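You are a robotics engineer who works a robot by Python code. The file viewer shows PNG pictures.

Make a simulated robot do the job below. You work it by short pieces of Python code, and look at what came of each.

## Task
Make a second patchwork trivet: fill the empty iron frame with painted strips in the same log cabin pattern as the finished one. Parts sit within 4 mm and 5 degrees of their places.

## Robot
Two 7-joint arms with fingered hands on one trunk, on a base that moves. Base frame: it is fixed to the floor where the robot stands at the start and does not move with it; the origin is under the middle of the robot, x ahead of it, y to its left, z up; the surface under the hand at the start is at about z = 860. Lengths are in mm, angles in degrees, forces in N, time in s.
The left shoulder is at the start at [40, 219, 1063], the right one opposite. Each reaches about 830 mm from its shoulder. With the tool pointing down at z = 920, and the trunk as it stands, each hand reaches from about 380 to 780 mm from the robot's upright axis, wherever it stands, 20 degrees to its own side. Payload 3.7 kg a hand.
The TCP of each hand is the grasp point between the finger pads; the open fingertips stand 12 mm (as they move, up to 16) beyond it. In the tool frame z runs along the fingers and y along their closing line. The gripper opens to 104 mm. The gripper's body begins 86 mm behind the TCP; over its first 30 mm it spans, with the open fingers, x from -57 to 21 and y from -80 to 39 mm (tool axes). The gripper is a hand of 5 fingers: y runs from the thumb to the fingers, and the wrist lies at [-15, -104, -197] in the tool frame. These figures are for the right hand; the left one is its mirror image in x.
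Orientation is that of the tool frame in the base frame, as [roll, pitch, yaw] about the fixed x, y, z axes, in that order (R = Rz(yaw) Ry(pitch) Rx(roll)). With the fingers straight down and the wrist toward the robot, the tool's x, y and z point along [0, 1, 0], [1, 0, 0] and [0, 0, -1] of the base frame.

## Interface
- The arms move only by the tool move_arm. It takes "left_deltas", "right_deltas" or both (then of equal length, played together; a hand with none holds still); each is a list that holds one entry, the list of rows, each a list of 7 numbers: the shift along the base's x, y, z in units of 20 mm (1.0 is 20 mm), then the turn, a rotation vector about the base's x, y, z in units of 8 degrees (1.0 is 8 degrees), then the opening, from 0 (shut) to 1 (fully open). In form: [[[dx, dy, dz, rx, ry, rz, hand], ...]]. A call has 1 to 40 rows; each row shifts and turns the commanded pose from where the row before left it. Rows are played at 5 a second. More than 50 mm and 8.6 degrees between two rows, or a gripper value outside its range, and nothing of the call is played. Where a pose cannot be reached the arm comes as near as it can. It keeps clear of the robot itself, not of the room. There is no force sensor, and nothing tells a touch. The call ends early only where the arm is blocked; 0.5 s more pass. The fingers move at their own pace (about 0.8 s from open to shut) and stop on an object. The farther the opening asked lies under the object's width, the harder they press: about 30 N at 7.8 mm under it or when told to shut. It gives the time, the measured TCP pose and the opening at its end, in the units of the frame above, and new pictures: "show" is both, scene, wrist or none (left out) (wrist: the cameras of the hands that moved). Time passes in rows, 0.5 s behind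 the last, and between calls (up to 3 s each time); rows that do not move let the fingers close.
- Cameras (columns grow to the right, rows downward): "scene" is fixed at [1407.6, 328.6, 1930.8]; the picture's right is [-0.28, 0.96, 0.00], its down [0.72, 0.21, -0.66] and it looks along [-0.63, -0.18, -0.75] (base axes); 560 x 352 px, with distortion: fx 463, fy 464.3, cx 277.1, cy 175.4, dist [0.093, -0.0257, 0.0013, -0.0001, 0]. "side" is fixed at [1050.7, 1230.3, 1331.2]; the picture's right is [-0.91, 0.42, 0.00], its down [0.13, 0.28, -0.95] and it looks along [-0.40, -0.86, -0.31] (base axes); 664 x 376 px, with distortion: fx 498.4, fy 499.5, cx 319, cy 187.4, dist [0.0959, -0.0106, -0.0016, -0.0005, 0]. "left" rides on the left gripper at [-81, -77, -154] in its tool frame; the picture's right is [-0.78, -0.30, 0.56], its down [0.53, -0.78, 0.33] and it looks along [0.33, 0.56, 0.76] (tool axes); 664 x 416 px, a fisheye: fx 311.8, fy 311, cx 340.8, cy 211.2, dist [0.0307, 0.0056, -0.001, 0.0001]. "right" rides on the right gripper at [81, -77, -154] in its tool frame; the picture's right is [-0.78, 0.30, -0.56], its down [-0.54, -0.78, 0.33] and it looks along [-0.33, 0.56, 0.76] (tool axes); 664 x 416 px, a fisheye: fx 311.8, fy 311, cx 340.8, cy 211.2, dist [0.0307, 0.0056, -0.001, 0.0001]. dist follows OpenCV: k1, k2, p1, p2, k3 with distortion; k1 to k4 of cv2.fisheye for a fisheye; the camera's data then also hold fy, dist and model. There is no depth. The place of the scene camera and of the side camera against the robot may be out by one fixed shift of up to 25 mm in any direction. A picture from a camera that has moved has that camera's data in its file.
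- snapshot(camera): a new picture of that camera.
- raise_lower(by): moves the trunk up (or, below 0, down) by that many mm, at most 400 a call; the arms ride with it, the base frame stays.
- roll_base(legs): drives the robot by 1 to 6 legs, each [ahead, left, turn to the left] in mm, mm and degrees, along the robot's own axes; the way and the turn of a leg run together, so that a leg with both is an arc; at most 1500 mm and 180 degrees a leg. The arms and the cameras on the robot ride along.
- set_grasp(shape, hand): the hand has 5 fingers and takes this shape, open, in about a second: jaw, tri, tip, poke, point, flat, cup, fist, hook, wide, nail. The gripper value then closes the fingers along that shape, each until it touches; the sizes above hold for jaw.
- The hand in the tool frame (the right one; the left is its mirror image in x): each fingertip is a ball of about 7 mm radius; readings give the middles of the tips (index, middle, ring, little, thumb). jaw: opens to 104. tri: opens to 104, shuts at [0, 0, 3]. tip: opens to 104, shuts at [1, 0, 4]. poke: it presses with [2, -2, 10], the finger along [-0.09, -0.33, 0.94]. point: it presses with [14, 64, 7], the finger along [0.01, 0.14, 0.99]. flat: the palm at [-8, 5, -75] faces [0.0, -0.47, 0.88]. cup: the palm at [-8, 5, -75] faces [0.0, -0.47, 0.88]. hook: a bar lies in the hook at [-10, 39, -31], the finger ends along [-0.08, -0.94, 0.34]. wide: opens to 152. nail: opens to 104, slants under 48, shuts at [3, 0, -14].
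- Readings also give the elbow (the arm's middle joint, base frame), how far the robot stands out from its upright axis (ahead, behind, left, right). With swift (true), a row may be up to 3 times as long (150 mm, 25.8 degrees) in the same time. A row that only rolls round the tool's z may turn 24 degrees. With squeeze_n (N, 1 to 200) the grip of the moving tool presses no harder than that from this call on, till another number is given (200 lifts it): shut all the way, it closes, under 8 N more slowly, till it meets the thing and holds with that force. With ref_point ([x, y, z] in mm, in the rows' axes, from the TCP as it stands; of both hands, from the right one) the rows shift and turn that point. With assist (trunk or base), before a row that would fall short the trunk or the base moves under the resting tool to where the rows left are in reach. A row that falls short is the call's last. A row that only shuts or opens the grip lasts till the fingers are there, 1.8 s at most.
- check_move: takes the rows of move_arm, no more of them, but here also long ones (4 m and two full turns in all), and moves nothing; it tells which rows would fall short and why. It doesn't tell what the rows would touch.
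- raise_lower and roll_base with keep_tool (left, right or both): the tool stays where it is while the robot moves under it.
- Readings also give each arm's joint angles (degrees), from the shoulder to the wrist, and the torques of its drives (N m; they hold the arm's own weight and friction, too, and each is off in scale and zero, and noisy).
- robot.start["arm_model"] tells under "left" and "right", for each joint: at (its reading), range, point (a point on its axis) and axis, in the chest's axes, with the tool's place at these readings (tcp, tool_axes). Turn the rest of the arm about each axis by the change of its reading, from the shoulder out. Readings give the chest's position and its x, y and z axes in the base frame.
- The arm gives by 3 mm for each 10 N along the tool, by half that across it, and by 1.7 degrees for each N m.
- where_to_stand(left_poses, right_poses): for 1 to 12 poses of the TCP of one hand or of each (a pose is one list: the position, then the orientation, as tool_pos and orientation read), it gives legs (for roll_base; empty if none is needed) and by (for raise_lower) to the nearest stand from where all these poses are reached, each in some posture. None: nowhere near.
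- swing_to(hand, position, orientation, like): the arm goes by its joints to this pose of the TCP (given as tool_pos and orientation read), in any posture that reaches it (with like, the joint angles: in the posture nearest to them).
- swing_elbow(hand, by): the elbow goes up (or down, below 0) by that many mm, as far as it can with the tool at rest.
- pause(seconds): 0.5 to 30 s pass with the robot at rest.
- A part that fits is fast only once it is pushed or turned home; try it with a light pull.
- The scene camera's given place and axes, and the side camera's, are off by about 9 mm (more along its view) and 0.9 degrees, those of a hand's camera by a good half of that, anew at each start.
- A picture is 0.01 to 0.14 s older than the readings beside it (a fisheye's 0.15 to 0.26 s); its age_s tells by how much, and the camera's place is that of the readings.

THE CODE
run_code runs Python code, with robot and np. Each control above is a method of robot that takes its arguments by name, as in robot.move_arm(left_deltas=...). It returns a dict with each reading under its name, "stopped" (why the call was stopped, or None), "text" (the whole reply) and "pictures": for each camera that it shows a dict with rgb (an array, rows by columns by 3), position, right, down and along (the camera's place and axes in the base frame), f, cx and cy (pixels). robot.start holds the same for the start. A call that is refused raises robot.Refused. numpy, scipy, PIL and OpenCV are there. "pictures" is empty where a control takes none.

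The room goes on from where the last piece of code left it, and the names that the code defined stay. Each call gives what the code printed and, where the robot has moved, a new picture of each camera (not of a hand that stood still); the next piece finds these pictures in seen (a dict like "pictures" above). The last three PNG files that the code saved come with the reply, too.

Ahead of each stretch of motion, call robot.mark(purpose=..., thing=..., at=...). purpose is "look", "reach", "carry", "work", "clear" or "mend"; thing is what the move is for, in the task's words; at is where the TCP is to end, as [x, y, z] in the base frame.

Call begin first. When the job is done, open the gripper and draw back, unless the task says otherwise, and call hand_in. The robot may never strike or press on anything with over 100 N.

Request:
begin()

```text
The code runs in /workdir/runs/start0.
clock: 0.0
left_tool_pos: [439.7, 223.8, 1138.2]
left_orientation: [-179.9, 0.1, 89.9]
left_finger_gap: 103.4
left_shape: jaw
left_fingertips: [[-5.3, 58.1, 2.7], [10.3, 59.4, 3.9], [28.4, 59.3, 0.8], [42.9, 56.6, -18.5], [0.0, -58.9, 1.8]]
left_joint angles: [103.6, 45.7, -50.5, 105.4, 79.3, -115.2, 51.6]
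left_joint torques: [12.24, -1.05, 4.43, -0.95, -0.48, 0.59, 0.03]
left_elbow: [263.3, 435.7, 1129.2]
right_tool_pos: [435.0, -196.3, 1057.5]
right_orientation: [180.0, -0.2, 89.9]
right_finger_gap: 103.8
right_shape: jaw
right_fingertips: [[5.7, 57.7, 3.3], [-10.6, 59.0, 4.0], [-29.0, 59.2, 0.2], [-43.4, 56.5, -18.9], [0.5, -58.5, 2.1]]
right_joint angles: [87.2, 44.2, -44.5, 118.6, 71.2, -115.2, 58.9]
right_joint torques: [9.64, -0.42, 4.66, -0.97, -0.55, 0.33, -0.1]
right_elbow: [277.7, -432.2, 1064.0]
trunk travel left (down, up): [-300.0, 171.0]
robot x, y, heading: [-0.0, -1.9, 0.0]
stands out: [516.0, 399.0, 514.0, 506.0]
chest position: [0.5, -0.1, 1063.7]
chest axes: [[1.0, 0.0, -0.0008], [0.0, 1.0, -0.0001], [0.0008, 0.0001, 1.0]]
at 0 s; pictures: scene, right, left, side
```

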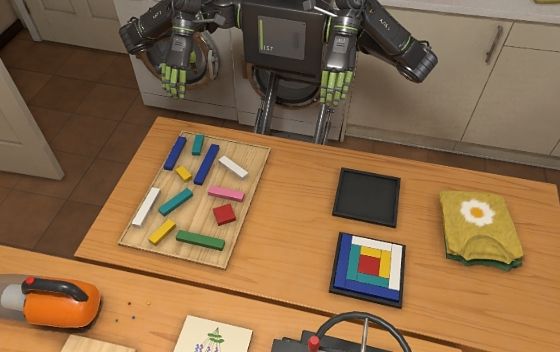

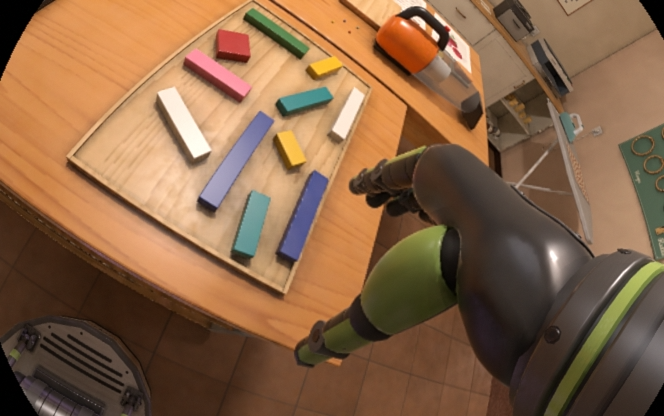

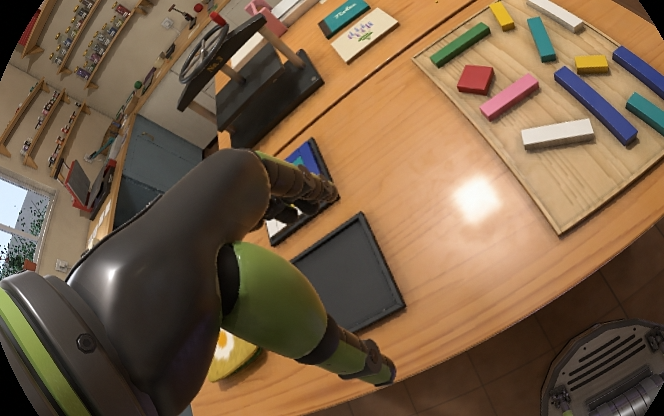

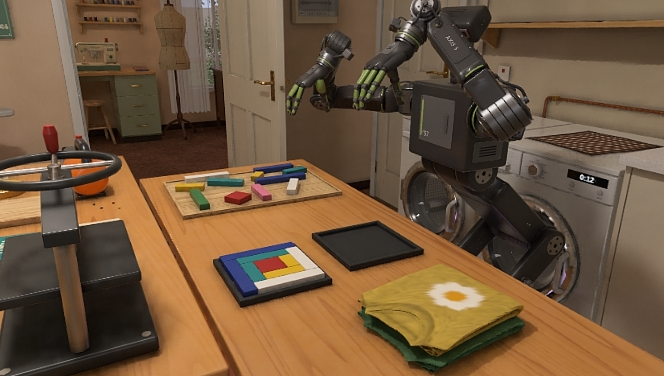

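```python
import cv2, os, json
from PIL import Image
print(robot.start.keys())
P=robot.start['pictures']
for k,v in P.items():
    print(k,{a:(b if a!='rgb' else b.shape) for a,b in v.items()})
print(robot.start['arm_model'])
def crop(p,box,s,name):
    im=Image.fromarray(np.asarray(p['rgb'],dtype=np.uint8)).crop(box)
    im=im.resize((im.width*s,im.height*s),Image.BICUBIC); im.save(name); return im
crop(P['scene'],(315,155,425,320),7,'a.png')
crop(P['scene'],(110,120,280,280),7,'b.png')
crop(P['side'],(200,210,435,315),6,'c.png')
print(os.getcwd(), os.listdir('.'))
```

```text
dict_keys(['stopped', 'text', 'clock', 'left_tool_pos', 'left_orientation', 'left_finger_gap', 'left_shape', 'left_fingertips', 'left_joint angles', 'left_joint torques', 'left_elbow', 'right_tool_pos', 'right_orientation', 'right_finger_gap', 'right_shape', 'right_fingertips', 'right_joint angles', 'right_joint torques', 'right_elbow', 'trunk travel left (down, up)', 'robot x, y, heading', 'stands out', 'chest position', 'chest axes', 'pictures', 'arm_model'])
scene {'position': array([1407.6,  328.6, 1930.8]), 'right': array([-0.2786,  0.9604,  0.    ]), 'down': array([ 0.7243,  0.2101, -0.6567]), 'along': array([-0.6307, -0.183 , -0.7542]), 'f': 463.0, 'cx': 277.1, 'cy': 175.4, 'fy': 464.3, 'dist': array([ 0.093 , -0.0257,  0.0013, -0.0001,  0.    ]), 'model': 'radial', 'age_s': 0.13, 'rgb': (352, 560, 3)}
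right {'position': array([ 358.3, -113.3, 1210.5]), 'right': array([ 0.2972, -0.7755,  0.557 ]), 'down': array([-0.7771, -0.5354, -0.3309]), 'along': array([ 0.5548, -0.3344, -0.7618]), 'f': 311.8, 'cx': 340.8, 'cy': 211.2, 'fy': 311.0, 'dist': array([ 0.0307,  0.0056, -0.001 ,  0.0001]), 'model': 'fisheye', 'age_s': 0.239, 'rgb': (416, 664, 3)}
left {'position': array([ 362.1,  142.6, 1294.2]), 'right': array([-0.2988, -0.7759, -0.5556]), 'down': array([-0.7762,  0.5363, -0.3314]), 'along': array([ 0.5551,  0.3323, -0.7625]), 'f': 311.8, 'cx': 340.8, 'cy': 211.2, 'fy': 311.0, 'dist': array([ 0.0307,  0.0056, -0.001 ,  0.0001]), 'model': 'fisheye', 'age_s': 0.181, 'rgb': (416, 664, 3)}
side {'position': array([1050.7, 1230.3, 1331.2]), 'right': array([-0.9074,  0.4202,  0.    ]), 'down': array([ 0.1315,  0.284 , -0.9498]), 'along': array([-0.3991, -0.8618, -0.313 ]), 'f': 498.4, 'cx': 319.0, 'cy': 187.4, 'fy': 499.5, 'dist': array([ 0.0959, -0.0106, -0.0016, -0.0005,  0.    ]), 'model': 'radial', 'age_s': 0.105, 'rgb': (376, 664, 3)}
{'left': {'at': [103.64, 45.66, -50.48, 105.4, 79.25, -115.17, 51.65], 'range': [[-66.0, 170.0], [-23.0, 147.0], [-147.0, 147.0], [2.0, 144.0], [-164.0, 164.0], [-115.0, 115.0], [-172.0, 172.0]], 'point': [[39.2, 150.6, -0.8], [39.2, 219.1, -0.8], [103.8, 287.1, 15.0], [262.3, 435.2, 66.7], [295.4, 379.6, 137.4], [333.5, 238.3, 272.4], [366.6, 238.2, 228.4]], 'axis': [[0.0, -1.0, -0.0001], [-0.2366, -0.0001, 0.9716], [-0.679, -0.7153, -0.1654], [0.6248, -0.4447, -0.6418], [-0.1914, 0.7097, -0.678], [-0.6272, -0.6198, -0.4717], [-0.6019, 0.0014, 0.7986]], 'slides': [False, False, False, False, False, False, False], 'tcp': [437.9, 223.0, 75.1], 'tool_axes': [[0.0016, 1.0, -0.0006], [1.0, -0.0016, 0.0001], [0.0001, -0.0006, -1.0]]}, 'right': {'at':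 [87.17, 44.18, -44.54, 118.55, 71.21, -115.17, 58.86], 'range': [[-66.0, 170.0], [-23.0, 147.0], [-147.0, 147.0], [2.0, 144.0], [-164.0, 164.0], [-115.0, 115.0], [-172.0, 172.0]], 'point': [[39.2, -150.7, -0.8], [39.2, -219.2, -0.8], [107.4, -285.5, -4.1], [276.9, -430.2, 1.9], [305.4, -365.0, 66.1], [328.7, -210.7, 189.7], [361.8, -210.7, 145.8]], 'axis': [[0.0, -1.0, -0.0001], [-0.0486, 0.0001, -0.9988], [0.7163, -0.6969, -0.0349], [-0.462, -0.5112, 0.7247], [0.1169, 0.7749, 0.6211], [0.6834, -0.5166, 0.5158], [0.6024, 0.0001, -0.7982]], 'slides': [False, False, False, False, False, False, False], 'tcp': [433.3, -195.7, -7.4], 'tool_axes': [[-0.0005, 1.0, -0.0003], [1.0, 0.0005, 0.0008], [0.0008, -0.0003, -1.0]]}}
/workdir/runs/start0 ['now.json', '.link', '.new', 'a.png', '.mark', 'c.png', '.shown', 'printed.txt', 'pics', 'b.png']
at 0 s; pictures: a.png, b.png, c.png
```

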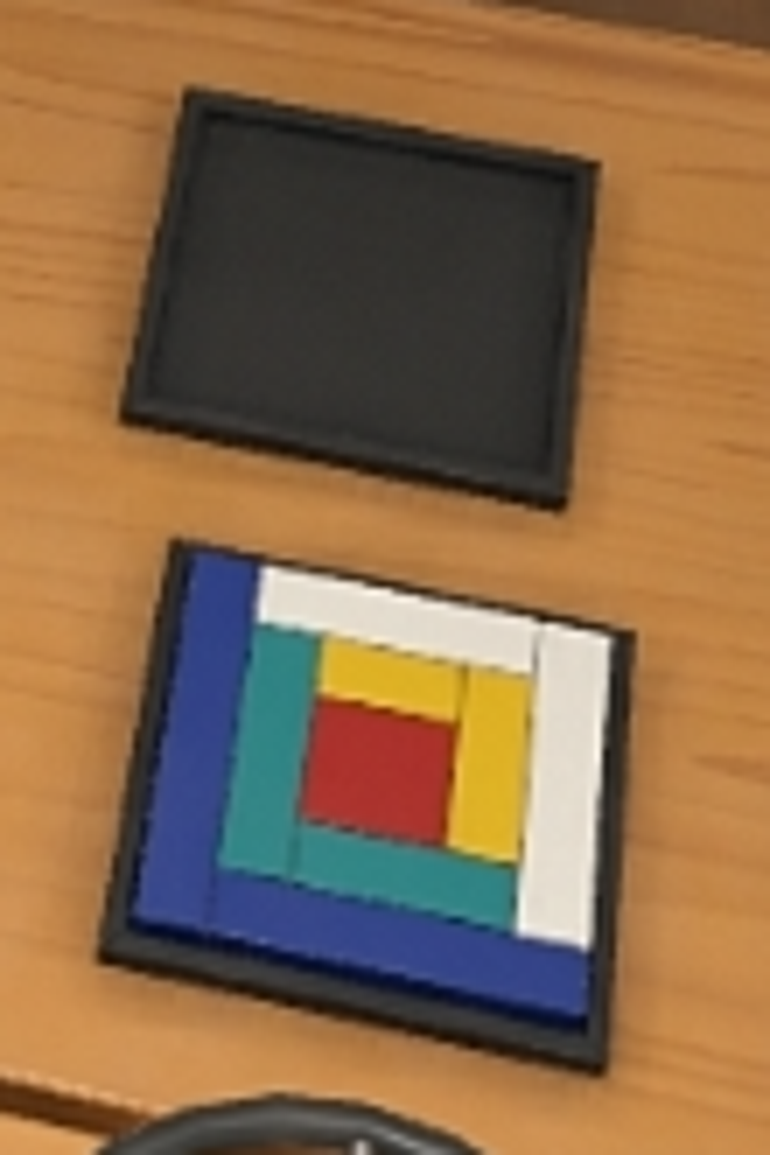

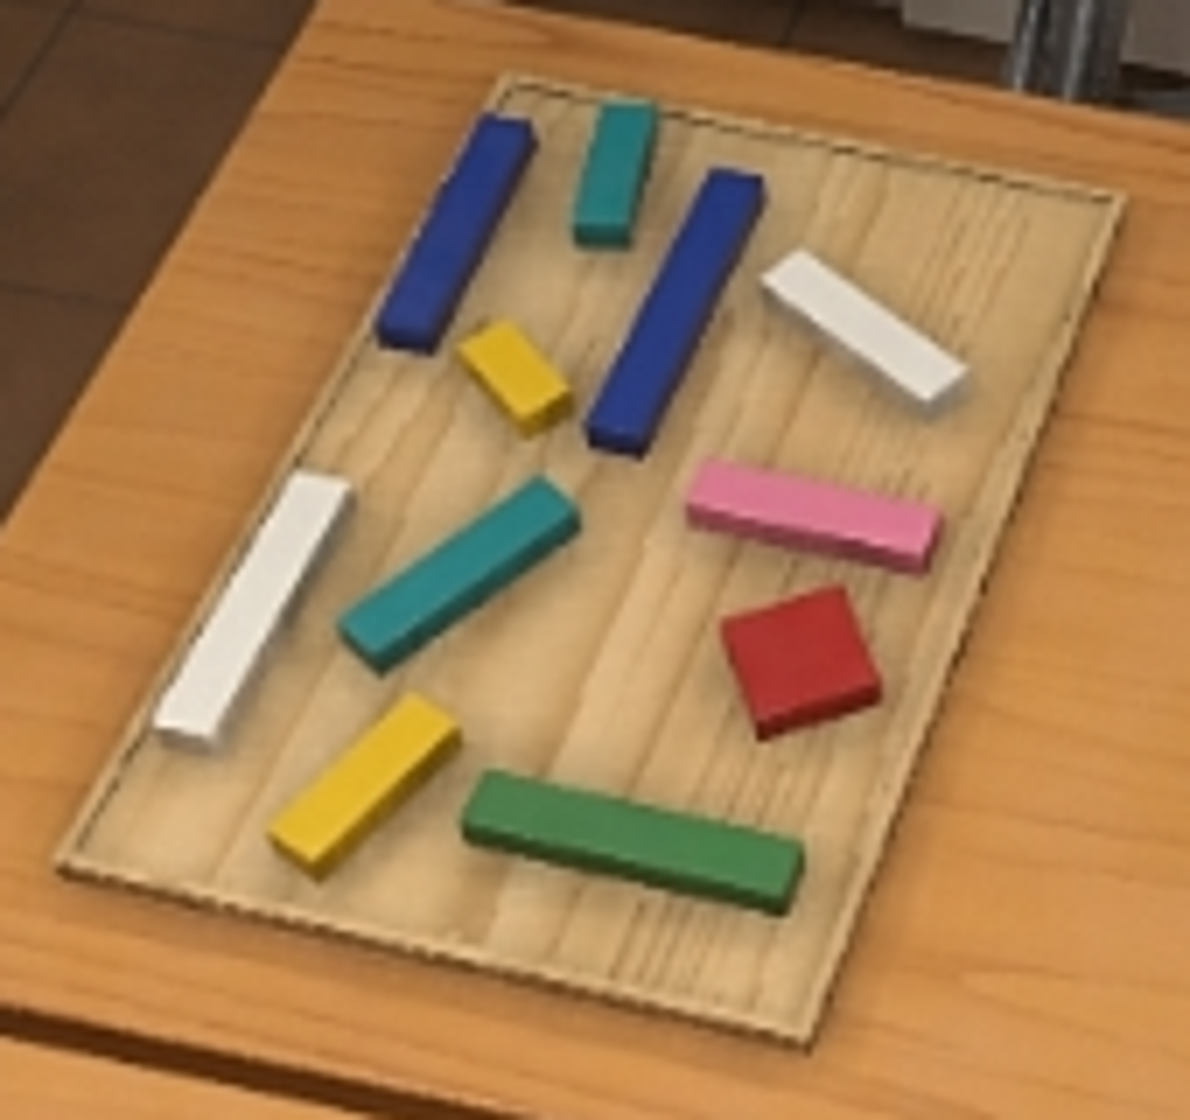

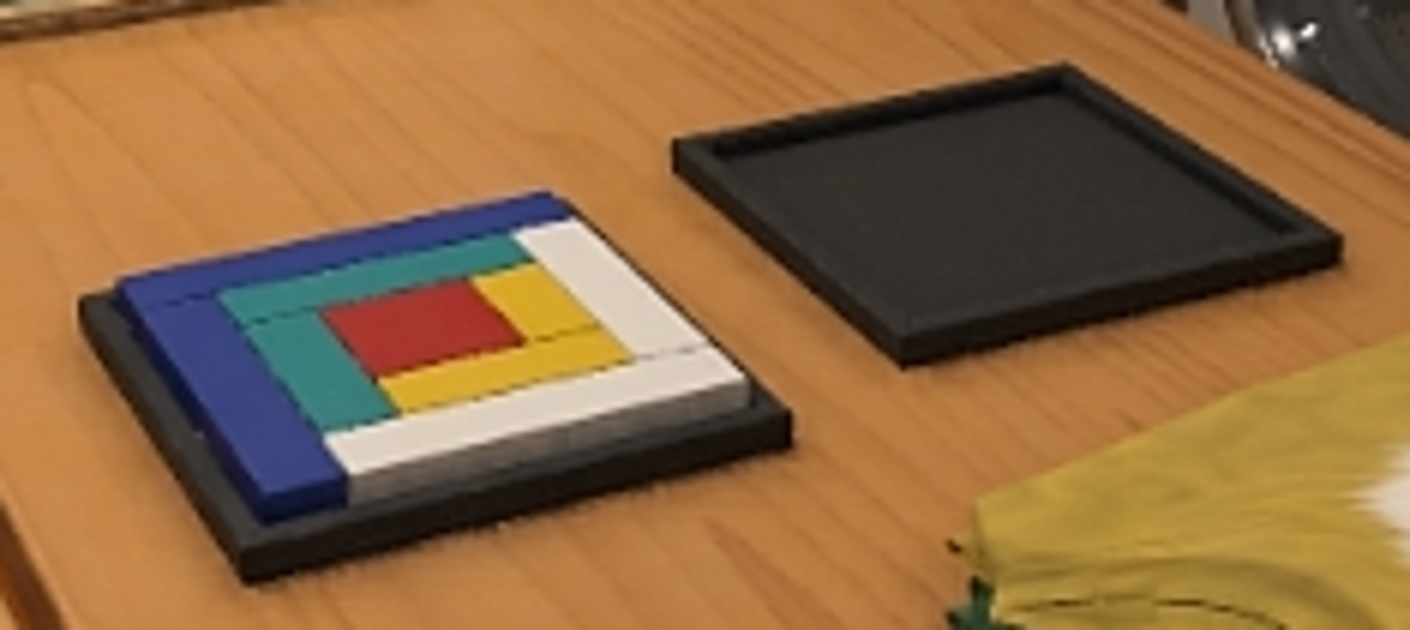

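```python
from scipy.spatial.transform import Rotation as Rot
from scipy.optimize import least_squares
def camR(p):
    R=np.array([p['right'],p['down'],p['along']],float)
    U,S,Vt=np.linalg.svd(R); return U@Vt
def proj(p,X):
    X=np.atleast_2d(np.asarray(X,float)); Xc=(X-p['position'])@camR(p).T
    d=p['dist']
    if p['model']=='fisheye':
        r=np.hypot(Xc[:,0],Xc[:,1])+1e-12; th=np.arctan2(r,Xc[:,2])
        td=th*(1+d[0]*th**2+d[1]*th**4+d[2]*th**6+d[3]*th**8)
        x=Xc[:,0]/r*td; y=Xc[:,1]/r*td
    else:
        a=Xc[:,0]/Xc[:,2]; b=Xc[:,1]/Xc[:,2]; r2=a*a+b*b
        k=1+d[0]*r2+d[1]*r2**2+d[4]*r2**3
        x=a*k+2*d[2]*a*b+d[3]*(r2+2*a*a); y=b*k+d[2]*(r2+2*b*b)+2*d[3]*a*b
    return np.stack([p['f']*x+p['cx'],p['fy']*y+p['cy']],1)
def ray(p,uv):
    uv=np.atleast_2d(np.asarray(uv,float))
    x=(uv[:,0]-p['cx'])/p['f']; y=(uv[:,1]-p['cy'])/p['fy']; d=p['dist']
    if p['model']=='fisheye':
        td=np.hypot(x,y)+1e-12; th=td.copy()
        for _ in range(20): th=td/(1+d[0]*th**2+d[1]*th**4+d[2]*th**6+d[3]*th**8)
        v=np.stack([x/td*np.sin(th),y/td*np.sin(th),np.cos(th)],1)
    else:
        a=x.copy(); b=y.copy()
        for _ in range(30):
            r2=a*a+b*b; k=1+d[0]*r2+d[1]*r2**2+d[4]*r2**3
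            a,b=(x-2*d[2]*a*b-d[3]*(r2+2*a*a))/k,(y-d[2]*(r2+2*b*b)-2*d[3]*a*b)/k
        v=np.stack([a,b,np.ones_like(a)],1); v/=np.linalg.norm(v,axis=1)[:,None]
    return v@camR(p)
def onz(p,uv,z):
    v=ray(p,uv); t=(z-p['position'][2])/v[:,2]; return p['position']+v*t[:,None]
def ortho(p,z,xr,yr,s=2,grid=50):
    # up = +x, left = +y
    xs=np.arange(xr[1],xr[0],-1/s); ys=np.arange(yr[1],yr[0],-1/s)
    XX,YY=np.meshgrid(xs,ys,indexing='ij')
    uv=proj(p,np.stack([XX.ravel(),YY.ravel(),np.full(XX.size,z)],1)).reshape(*XX.shape,2).astype(np.float32)
    im=cv2.remap(np.ascontiguousarray(p['rgb'],dtype=np.uint8),uv[...,0],uv[...,1],cv2.INTER_CUBIC)
    if grid:
        for x in range(int(np.ceil(xr[0]/grid))*grid,int(xr[1]),grid):
            r=int(round((xr[1]-x)*s)); 
            for y in range(int(np.ceil(yr[0]/grid))*grid,int(yr[1]),grid):
                c=int(round((yr[1]-y)*s)); cv2.drawMarker(im,(c,r),(0,255,255),cv2.MARKER_CROSS,7,1)
            cv2.putText(im,str(x),(2,r),0,0.4,(255,255,255),1)
        for y in range(int(np.ceil(yr[0]/grid))*grid,int(yr[1]),grid):
            c=int(round((yr[1]-y)*s)); cv2.putText(im,str(y),(c,12),0,0.4,(255,255,255),1)
    return im
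def save(im,n): Image.fromarray(im).save(n)
a=ortho(P['scene'],880,(300,800),(-400,400),1.6)
b=ortho(P['right'],880,(300,800),(-400,400),1.6)
c=ortho(P['left'],880,(300,800),(-400,400),1.6)
save(a,'a.png');save(b,'b.png');save(c,'c.png')
print(os.listdir('pics'))
```

```text
['001_scene.png', '001_right.png', '000_scene.png', '000_left.json', '001_right.json', '000_left.png', '000_scene.json', '001_side.png', '001_side.json', '000_right.png', '001_left.png', '001_left.json', '000_side.json', '001_scene.json', '000_right.json', '000_side.png']
at 0 s; pictures: a.png, b.png, c.png
```

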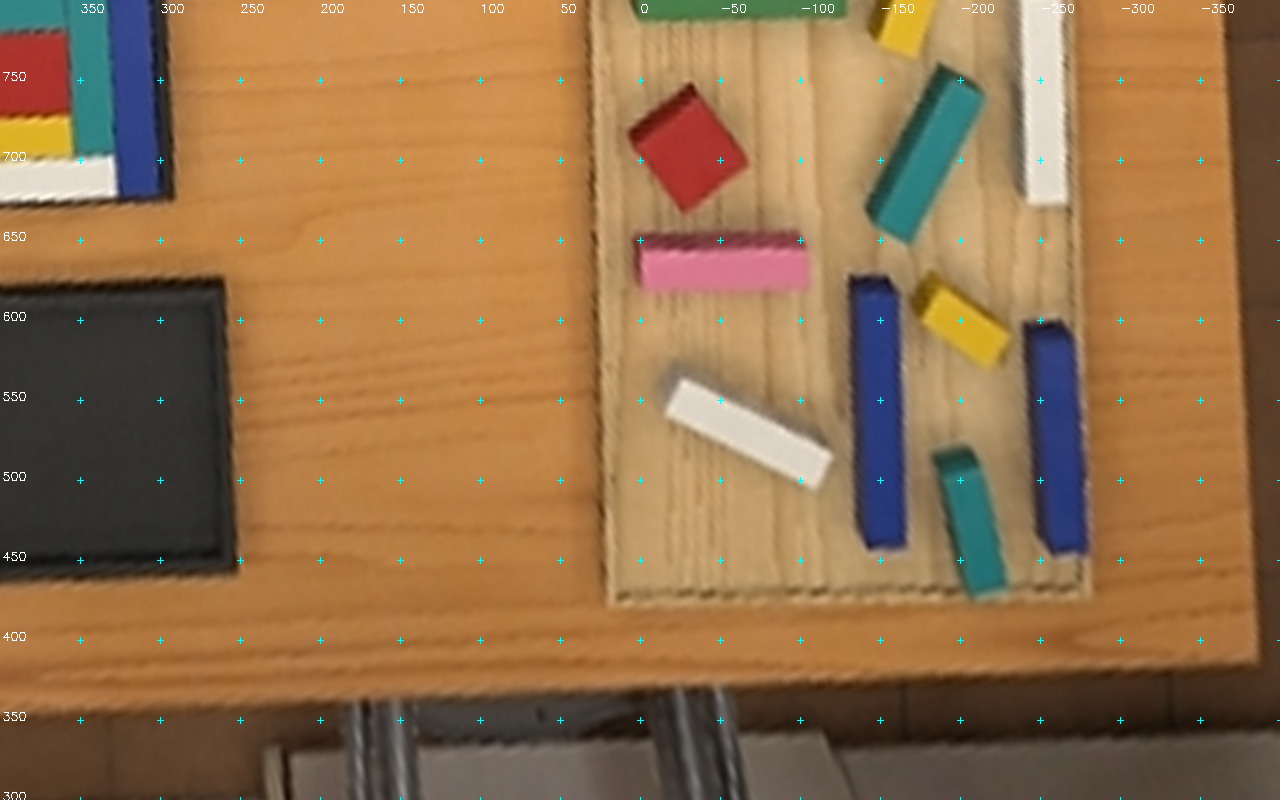

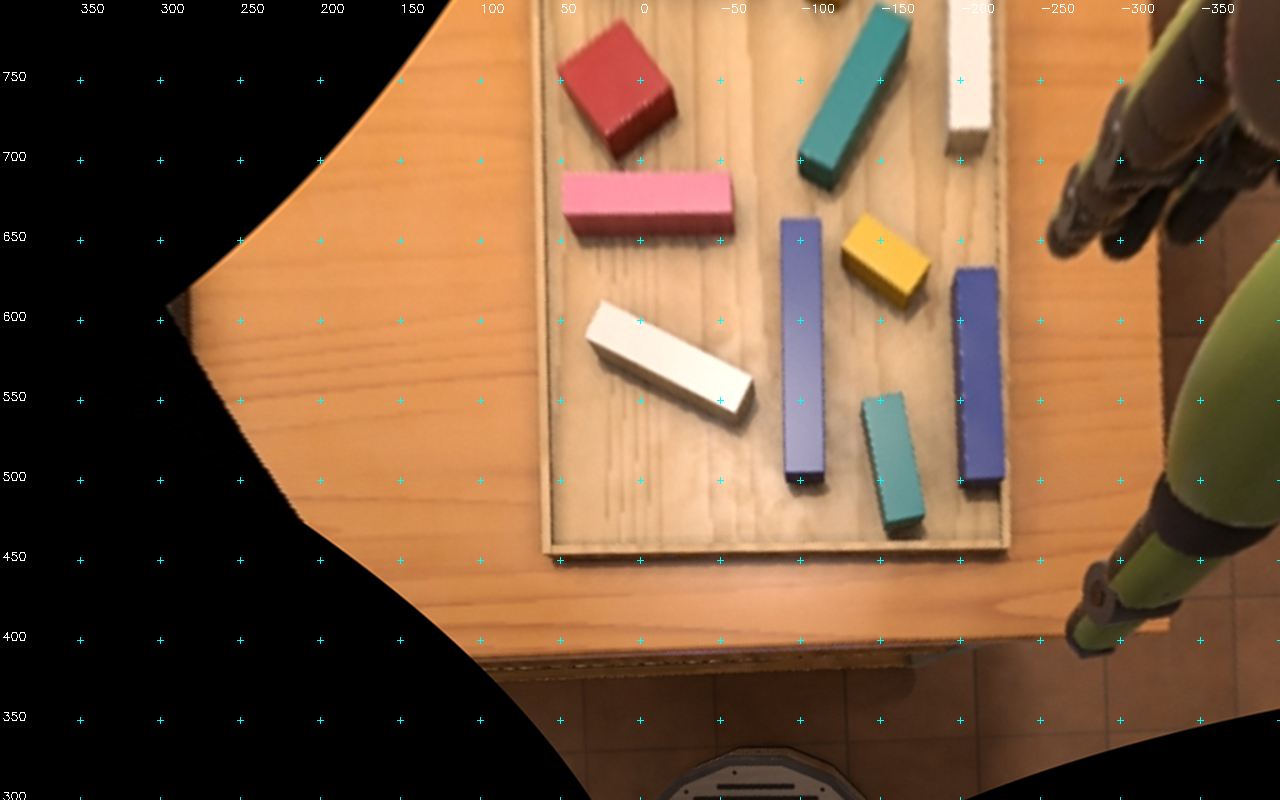

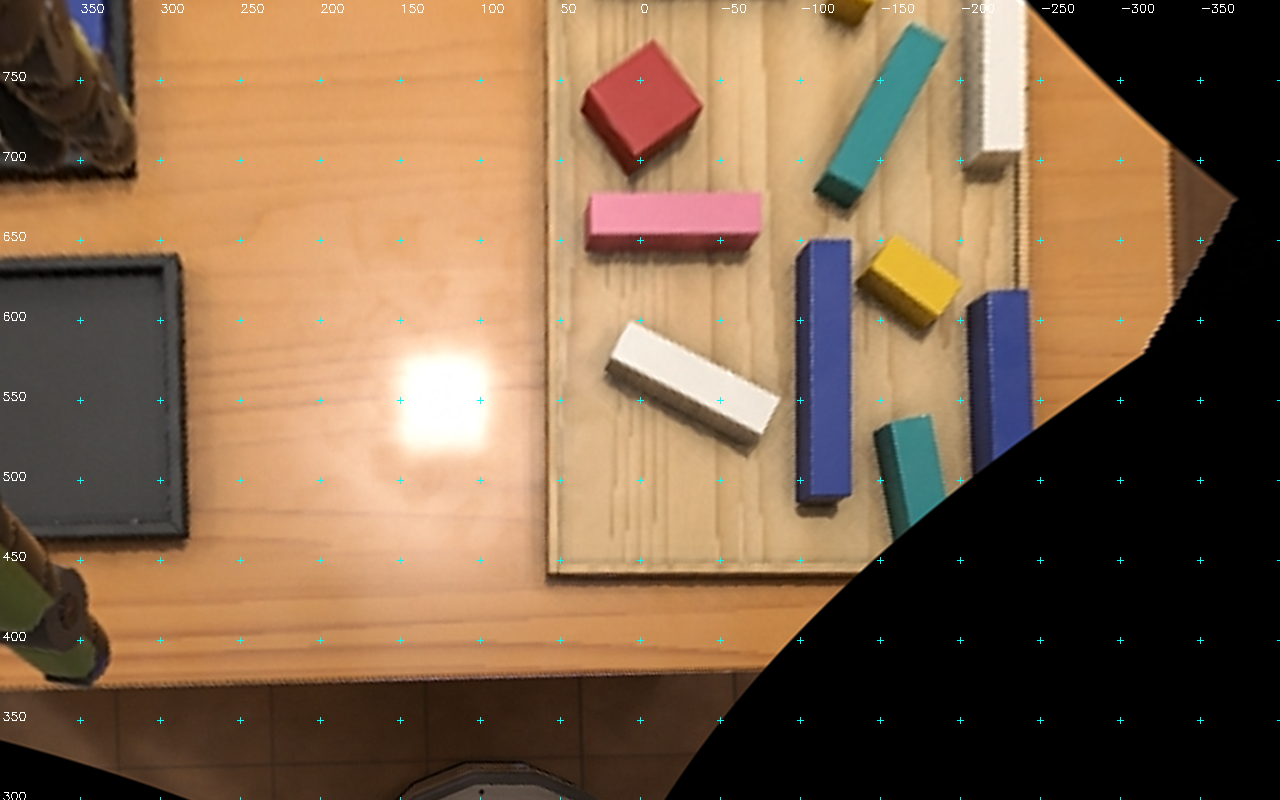

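```python
def snap(cam,n=4):
    ims=[]
    for i in range(n):
        r=robot.snapshot(camera=cam); p=dict(r['pictures'][cam]); ims.append(np.asarray(p['rgb'],float))
    print(cam,'noise',np.std(ims[0]-ims[-1]), p['position'], p['along'])
    p['rgb']=np.clip(np.mean(ims,0)+.5,0,255).astype(np.uint8); p['fl']=np.mean(ims,0)
    return p
S0={c:snap(c,6) for c in ['scene','side','left','right']}
def cropg(p,box,s,name=None,step=20,pts=None,lines=None):
    x0,y0,x1,y1=box
    im=np.ascontiguousarray(p['rgb'][y0:y1,x0:x1]); im=cv2.resize(im,None,fx=s,fy=s,interpolation=cv2.INTER_CUBIC)
    f=lambda u,v:(int(round((u-x0+.5)*s-.5)),int(round((v-y0+.5)*s-.5)))
    if step:
        for u in range((x0//step+1)*step,x1,step):
            c=f(u,y0)[0]; cv2.line(im,(c,0),(c,8),(0,255,255),1); cv2.putText(im,str(u),(c-10,20),0,0.4,(0,255,255),1)
        for v in range((y0//step+1)*step,y1,step):
            c=f(x0,v)[1]; cv2.line(im,(0,c),(8,c),(0,255,255),1); cv2.putText(im,str(v),(10,c+4),0,0.4,(0,255,255),1)
    if pts is not None:
        for q in pts: cv2.circle(im,f(*q),3,(0,255,0),1)
    if lines is not None:
        for L in lines: cv2.polylines(im,[np.array([f(*q) for q in L],np.int32)],False,(0,255,0),1,cv2.LINE_AA)
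    if name: save(im,name)
    return im
cropg(S0['right'],(60,0,380,300),4,'a.png')
cropg(S0['left'],(404,0,664,240),5,'b.png')
cropg(S0['left'],(240,120,420,350),5,'c.png')
```

```text
scene noise 1.0935389474202974 [1407.6  328.6 1930.8] [-0.6307 -0.183  -0.7542]
side noise 1.0825631593162623 [1050.7 1230.3 1331.2] [-0.3991 -0.8618 -0.313 ]
left noise 5.051219873924546 [ 362.1  142.6 1294.2] [ 0.5551  0.3323 -0.7625]
right noise 1.1890832048601296 [ 358.3 -113.3 1210.5] [ 0.5548 -0.3344 -0.7618]
at 0 s; pictures: a.png, b.png, c.png
```

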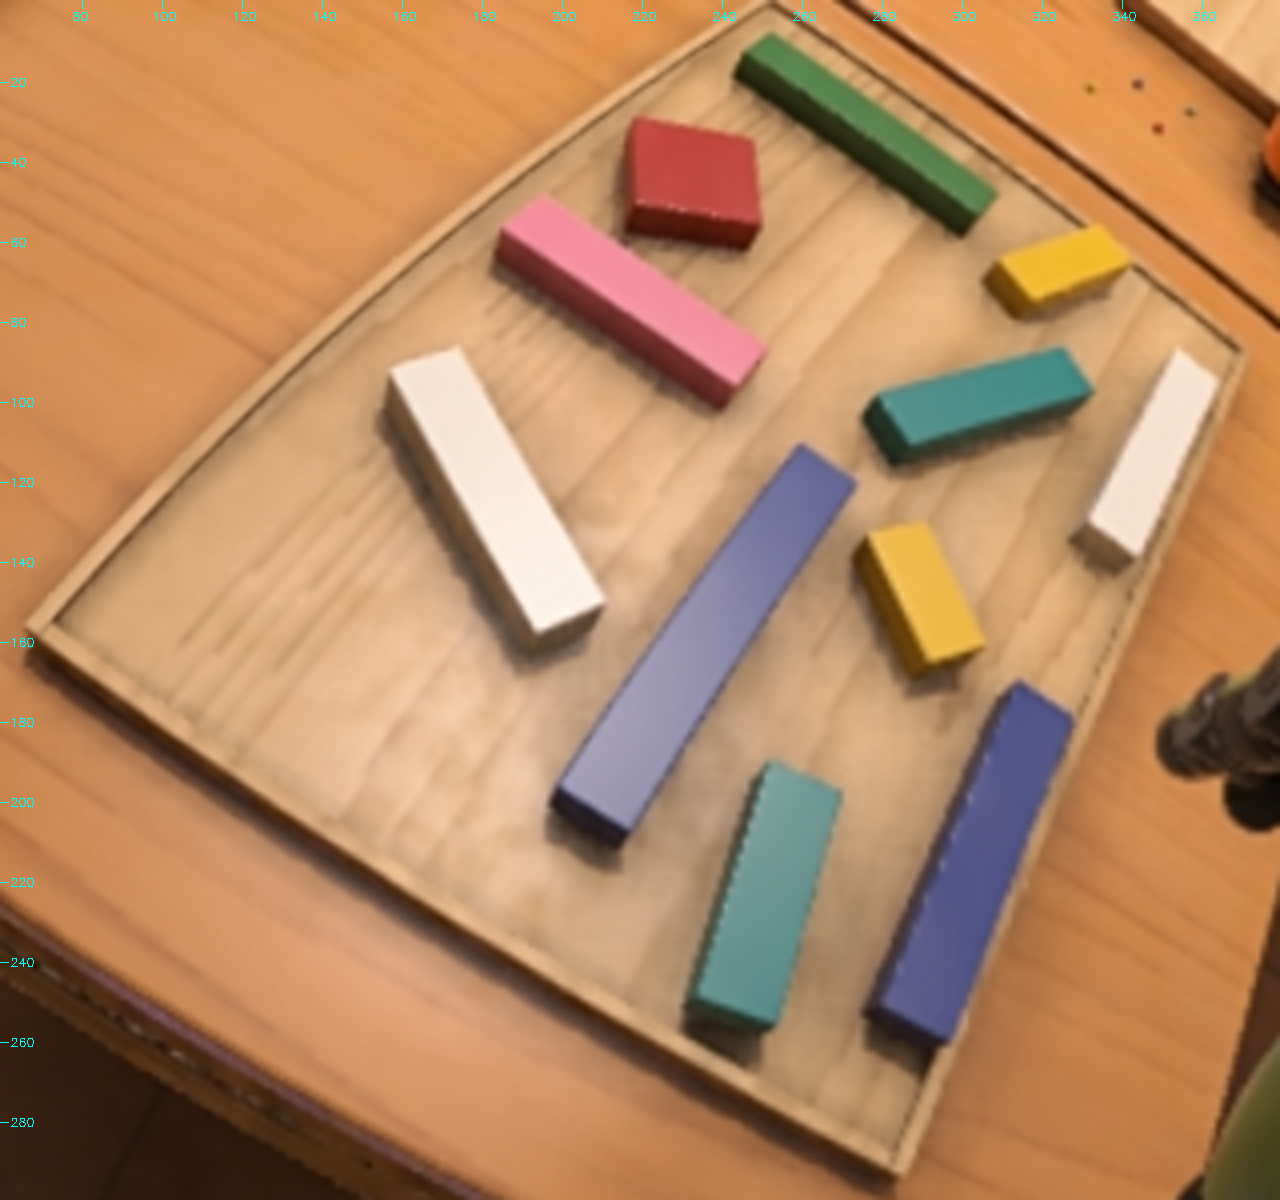

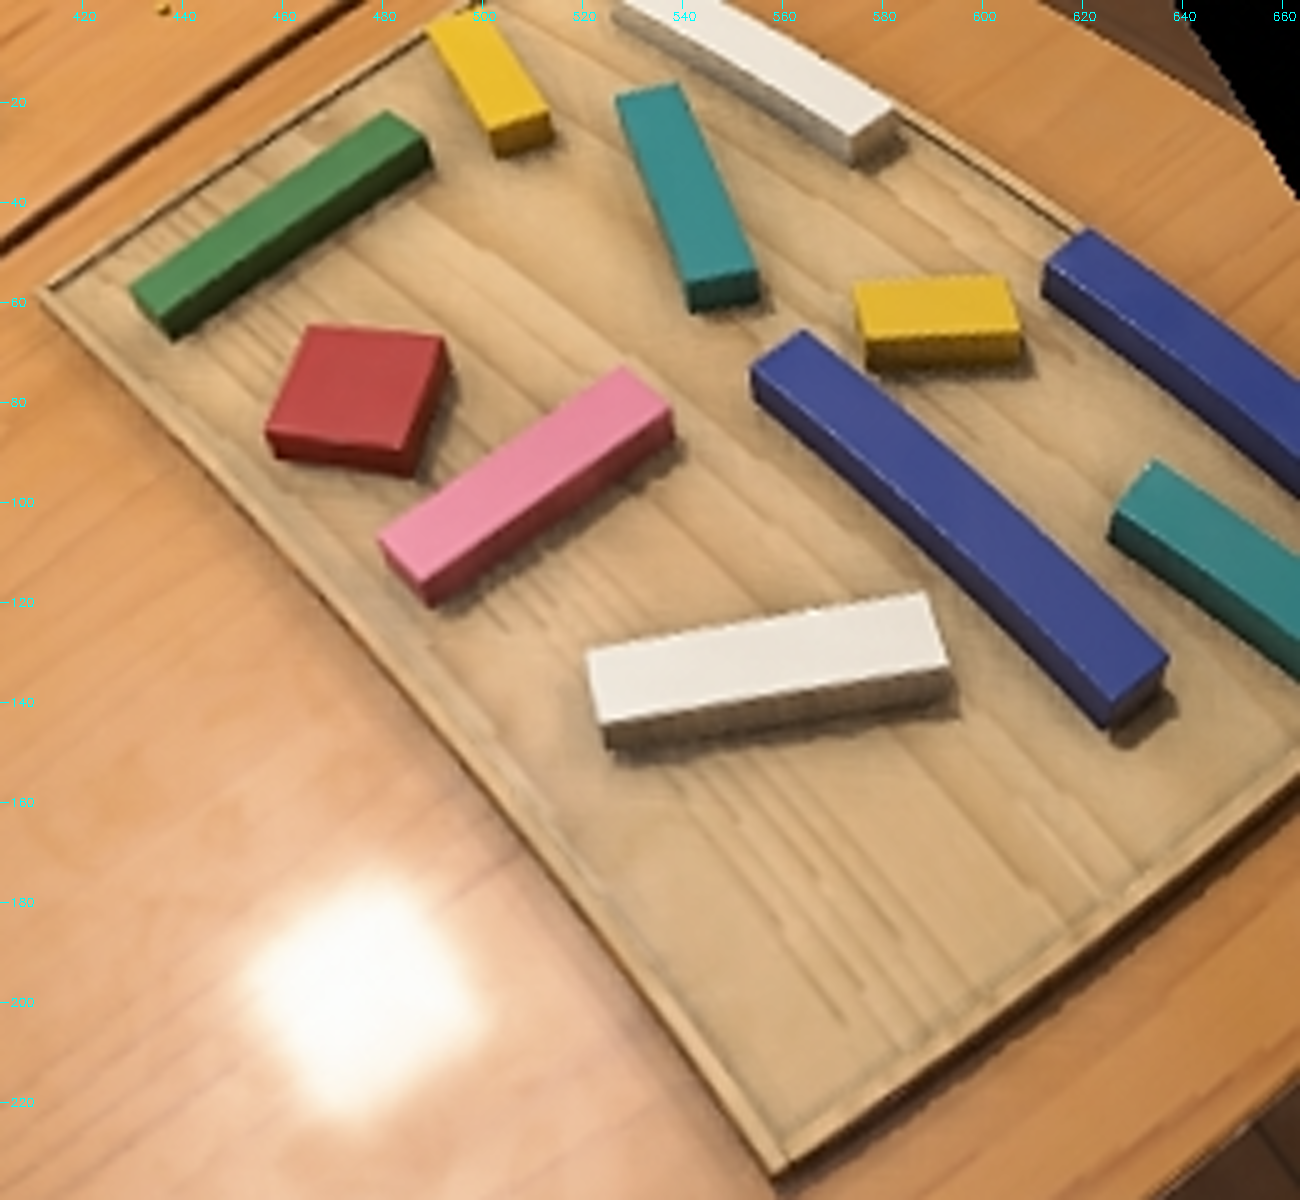

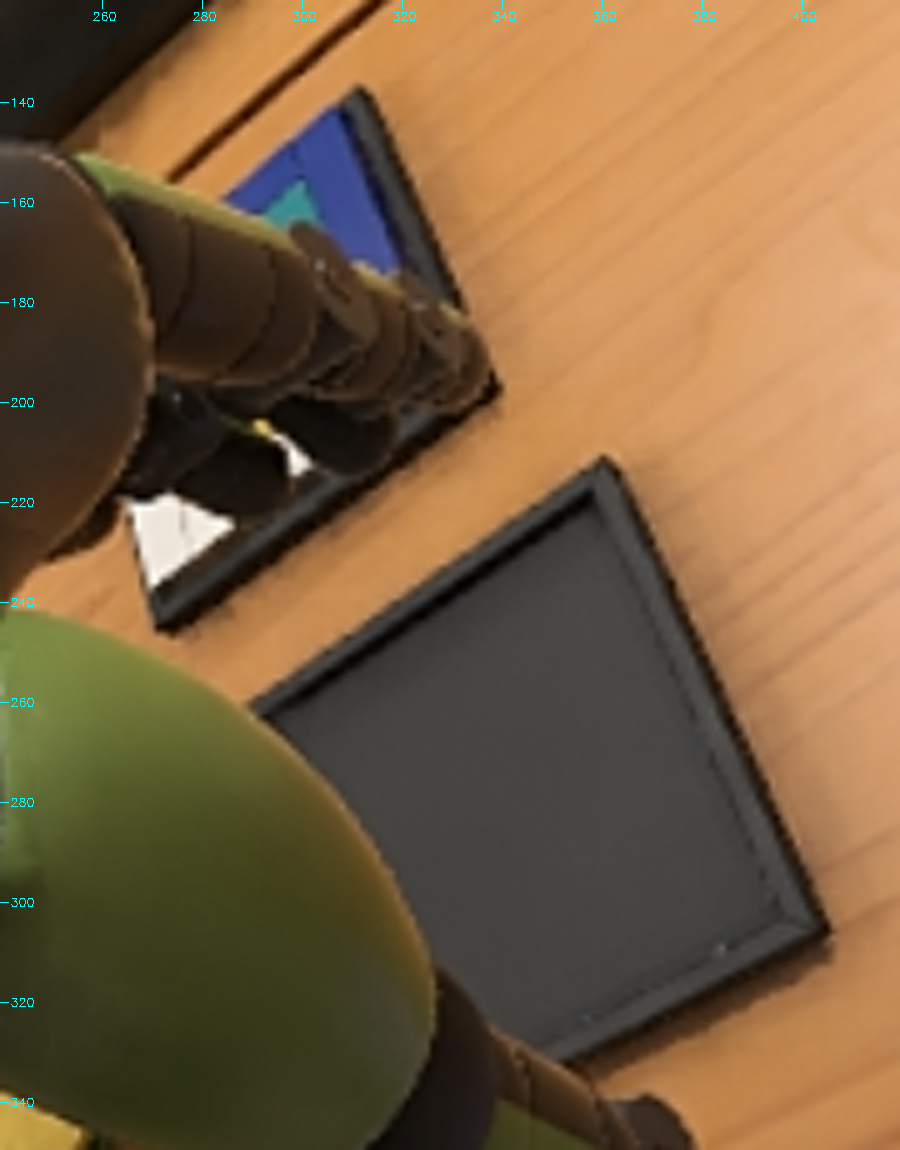

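```python
def cv(pts,x0,y0,s): return np.array([[x0+(a+.5)/s-.5,y0+(b+.5)/s-.5] for a,b in pts])
ann={}
ann['right']={k:cv(v,60,0,4) for k,v in dict(
green=[(772,33),(997,194),(972,222),(739,64)],red=[(637,118),(752,139),(761,222),(628,204)],
pink=[(544,194),(767,352),(733,393),(502,232)],white4=[(391,371),(457,347),(605,601),(535,634)],
blue6=[(802,443),(857,483),(626,829),(557,791)],yellow2=[(866,535),(925,521),(985,646),(924,664)],
teal3=[(768,761),(842,794),(774,1023),(692,992)],blue5=[(1019,680),(1074,718),(946,1043),(877,1008)],
teal4=[(879,395),(1063,347),(1094,391),(909,447)],yellow3=[(997,260),(1099,226),(1130,263),(1031,303)],
white5=[(1179,348),(1218,381),(1136,557),(1088,521)],tray=[(27,626),(1245,348),(903,1177)]).items()}
ann['left']={k:cv(v,404,0,5) for k,v in dict(
green=[(131,289),(386,110),(425,138),(168,322)],red=[(308,326),(443,337),(404,449),(266,432)],
pink=[(379,541),(625,365),(672,405),(423,586)],white4=[(587,651),(924,592),(948,662),(601,723)],
blue6=[(752,367),(802,329),(1168,656),(1113,704)],yellow2=[(854,283),(1004,276),(1020,329),(865,337)],
teal4=[(616,96),(678,83),(755,269),(689,284)],yellow3=[(549,112),(492,127)],white5=[(848,139),(893,105)],
blue5=[(1044,263),(1087,229)],teal3=[(1111,514),(1154,459)],tray=[(40,290),(775,1177)]).items()}
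ann['left']['frame']=cv([(603,457),(829,930)],240,120,5)
ann['left']['frame0']=cv([(357,86),(160,622)],240,120,5)
ann['left']['pat']=cv([(338,107),(152,588)],240,120,5)
ann['scene']={k:cv(v,110,120,7) for k,v in dict(
blue5=[(484,114),(532,121),(431,333),(379,322)],teal3=[(605,101),(655,104),(630,229),(575,225)],
blue6=[(712,168),(763,175),(643,433),(588,424)],white4=[(762,279),(803,250),(967,370),(924,402)],
yellow2=[(459,345),(507,319),(571,388),(524,416)],pink=[(702,459),(941,513),(925,553),(686,500)],
red=[(722,621),(840,586),(880,681),(758,716)],teal4=[(340,625),(542,476),(580,510),(378,655)],
white5=[(297,472),(349,481),(212,737),(156,724)],yellow3=[(271,831),(413,693),(460,722),(315,860)],
green=[(481,770),(802,848),(786,893),(463,812)],tray=[(503,73),(1127,194),(811,1042),(56,863)]).items()}
ann['scene']['frame']=cv([(186,88),(600,163),(567,494),(120,407)],315,155,7)
ann['scene']['pat']=cv([(192,550),(612,635),(588,1012),(133,915)],315,155,7)
ann['scene']['frame0']=cv([(173,538),(636,634),(607,1055),(100,943)],315,155,7)
ann['side']={'frame':cv([(672,140),(1066,62),(1342,236),(903,338)],200,210,6),
 'pat':cv([(117,281),(549,191),(748,378),(261,490)],200,210,6),'frame0':cv([(80,298),(792,410),(245,551)],200,210,6)}
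def rect(x,y,a,L,W,z):
    c,s=np.cos(np.radians(a)),np.sin(np.radians(a))
    return np.array([[x+c*u*L/2-s*v*W/2,y+s*u*L/2+c*v*W/2,z] for u,v in [(1,1),(-1,1),(-1,-1),(1,-1)]])
names=list(ann['scene'].keys())
init={}
for k in names:
    X=onz(S0['scene'],ann['scene'][k],880)
    e1=(X[1]-X[0]+X[2]-X[3])/2; e2=(X[2]-X[1]+X[3]-X[0])/2
    if np.linalg.norm(e2)>np.linalg.norm(e1): e1,e2=e2,e1
    init[k]=[*X.mean(0)[:2],np.degrees(np.arctan2(e1[1],e1[0])),np.linalg.norm(e1),np.linalg.norm(e2)]
off={'scene':[0,0,0],'right':[40,45,0],'left':[28,28,0],'side':[0,0,0]}
obs=[]
for c in ann:
    for k,uv in ann[c].items():
        X=onz(S0[c],uv,880)-off[c]; Rr=rect(*init[k],880)
        if len(uv)==4: X=X-X.mean(0)+Rr.mean(0)
        elif k not in('tray','frame','pat','frame0') :
            pass
        idx=[int(np.argmin(np.linalg.norm(Rr-x,axis=1))) for x in X]
        if len(set(idx))<len(idx): print('dup',c,k,idx,X.round(),Rr.round())
        obs+= [(c,k,i,u) for i,u in zip(idx,uv)]
def corr(p,d):
    q=dict(p); R=camR(p)
    q['position']=p['position']+R.T@d[:3]
    R2=(R.T@Rot.from_rotvec(np.radians(d[3:6])).as_matrix()).T
    q['right'],q['down'],q['along']=R2; return q
cams=['scene','side','left','right']
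zk={'tray':1,'frame':2,'frame0':2,'pat':3}
def unpack(v):
    C={c:corr(S0[c],v[6*i:6*i+6]) for i,c in enumerate(cams)}
    z=v[24:28]; O={k:v[28+5*i:33+5*i] for i,k in enumerate(names)}
    return C,z,O
def res(v):
    C,z,O=unpack(v); r=[]
    for c,k,i,u in obs: r+=list((proj(C[c],rect(*O[k],z[zk.get(k,0)])[i])[0]-u)/0.5)
    for i,c in enumerate(cams):
        sp,sa=(14,.6) if i<2 else (3,.33)
        r+=list(v[6*i:6*i+3]/sp)+list(v[6*i+3:6*i+6]/sa)
    return np.array(r)
v0=np.r_[np.zeros(24),[885,872,872,885],np.concatenate([init[k] for k in names])]
sol=least_squares(res,v0,loss='soft_l1',f_scale=2)
C,z,O=unpack(sol.x)
np.set_printoptions(precision=2,suppress=True,linewidth=160)
print(sol.x[:24].reshape(4,6),z)
for k in names: print(k,O[k])
r=res(sol.x); print(np.sqrt(np.mean(r[:-24]**2))*.5)
for j,o in enumerate(obs):
    if np.hypot(*r[2*j:2*j+2])>2.4: print(o[:3],r[2*j:2*j+2]*.5)
```

```text
[[ 9.01  5.6   0.33 -0.81  0.86  0.35]
 [-0.7   5.67  4.29 -0.04 -0.26 -0.11]
 [-0.78 -3.02  5.27 -0.53 -0.32 -0.09]
 [ 0.47  3.87 -5.2  -0.5  -0.09 -0.13]] [891.05 878.11 880.73 890.01]
blue5 [ 551.46 -211.55    2.27  127.47   23.4 ]
teal3 [ 501.37 -158.46   10.82   74.31   24.63]
blue6 [ 568.34 -103.82    0.65  152.79   22.88]
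white4 [561.94 -23.01  63.01 101.03  23.92]
yellow2 [ 623.79 -154.65   53.56   49.9    24.26]
pink [659.43 -10.68  90.39 101.53  23.83]
red [729.27   9.1   36.79  49.39  49.08]
teal4 [ 724.43 -135.8   151.79  100.93   23.36]
white5 [ 762.74 -204.8     0.44  127.45   23.54]
yellow3 [ 826.43 -129.28  160.11   75.64   23.36]
green [821.87 -23.41  90.94 125.8   25.52]
tray [665.89 -83.92   0.71 434.78 294.08]
frame [551.99 377.09   1.81 173.49 173.85]
pat [779.95 412.65  91.78 153.23 152.7 ]
frame0 [780.13 412.85  92.06 172.22 171.41]
0.417167024459203
('right', 'green', 0) [ 0.45 -2.11]
('right', 'red', 1) [1.94 0.06]
('left', 'tray', 0) [-1.16  0.57]
('scene', 'green', 1) [ 1.22 -0.72]
('scene', 'green', 0) [ 0.58 -1.76]
('scene', 'green', 2) [0.01 1.24]
at 0 s; pictures: none, as the robot has not moved
```

```python
def gam(im,g=0.6): return (255*(im/255.)**g).astype(np.uint8)
a=gam(cropg(S0['right'],(0,200,400,416),3)); save(a,'a.png')
b=gam(cropg(S0['left'],(364,200,664,416),4)); save(b,'b.png')
c=np.hstack([gam(ortho(C[k],250,(-50,450),(-330,330),1.0)) for k in ['left','right']]); 
d=np.hstack([gam(ortho(C[k],150,(-50,450),(-330,330),1.0)) for k in ['left','right']]); 
save(np.vstack([c,d]),'c.png')
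```

```text
at 0 s; pictures: a.png, b.png, c.png
```

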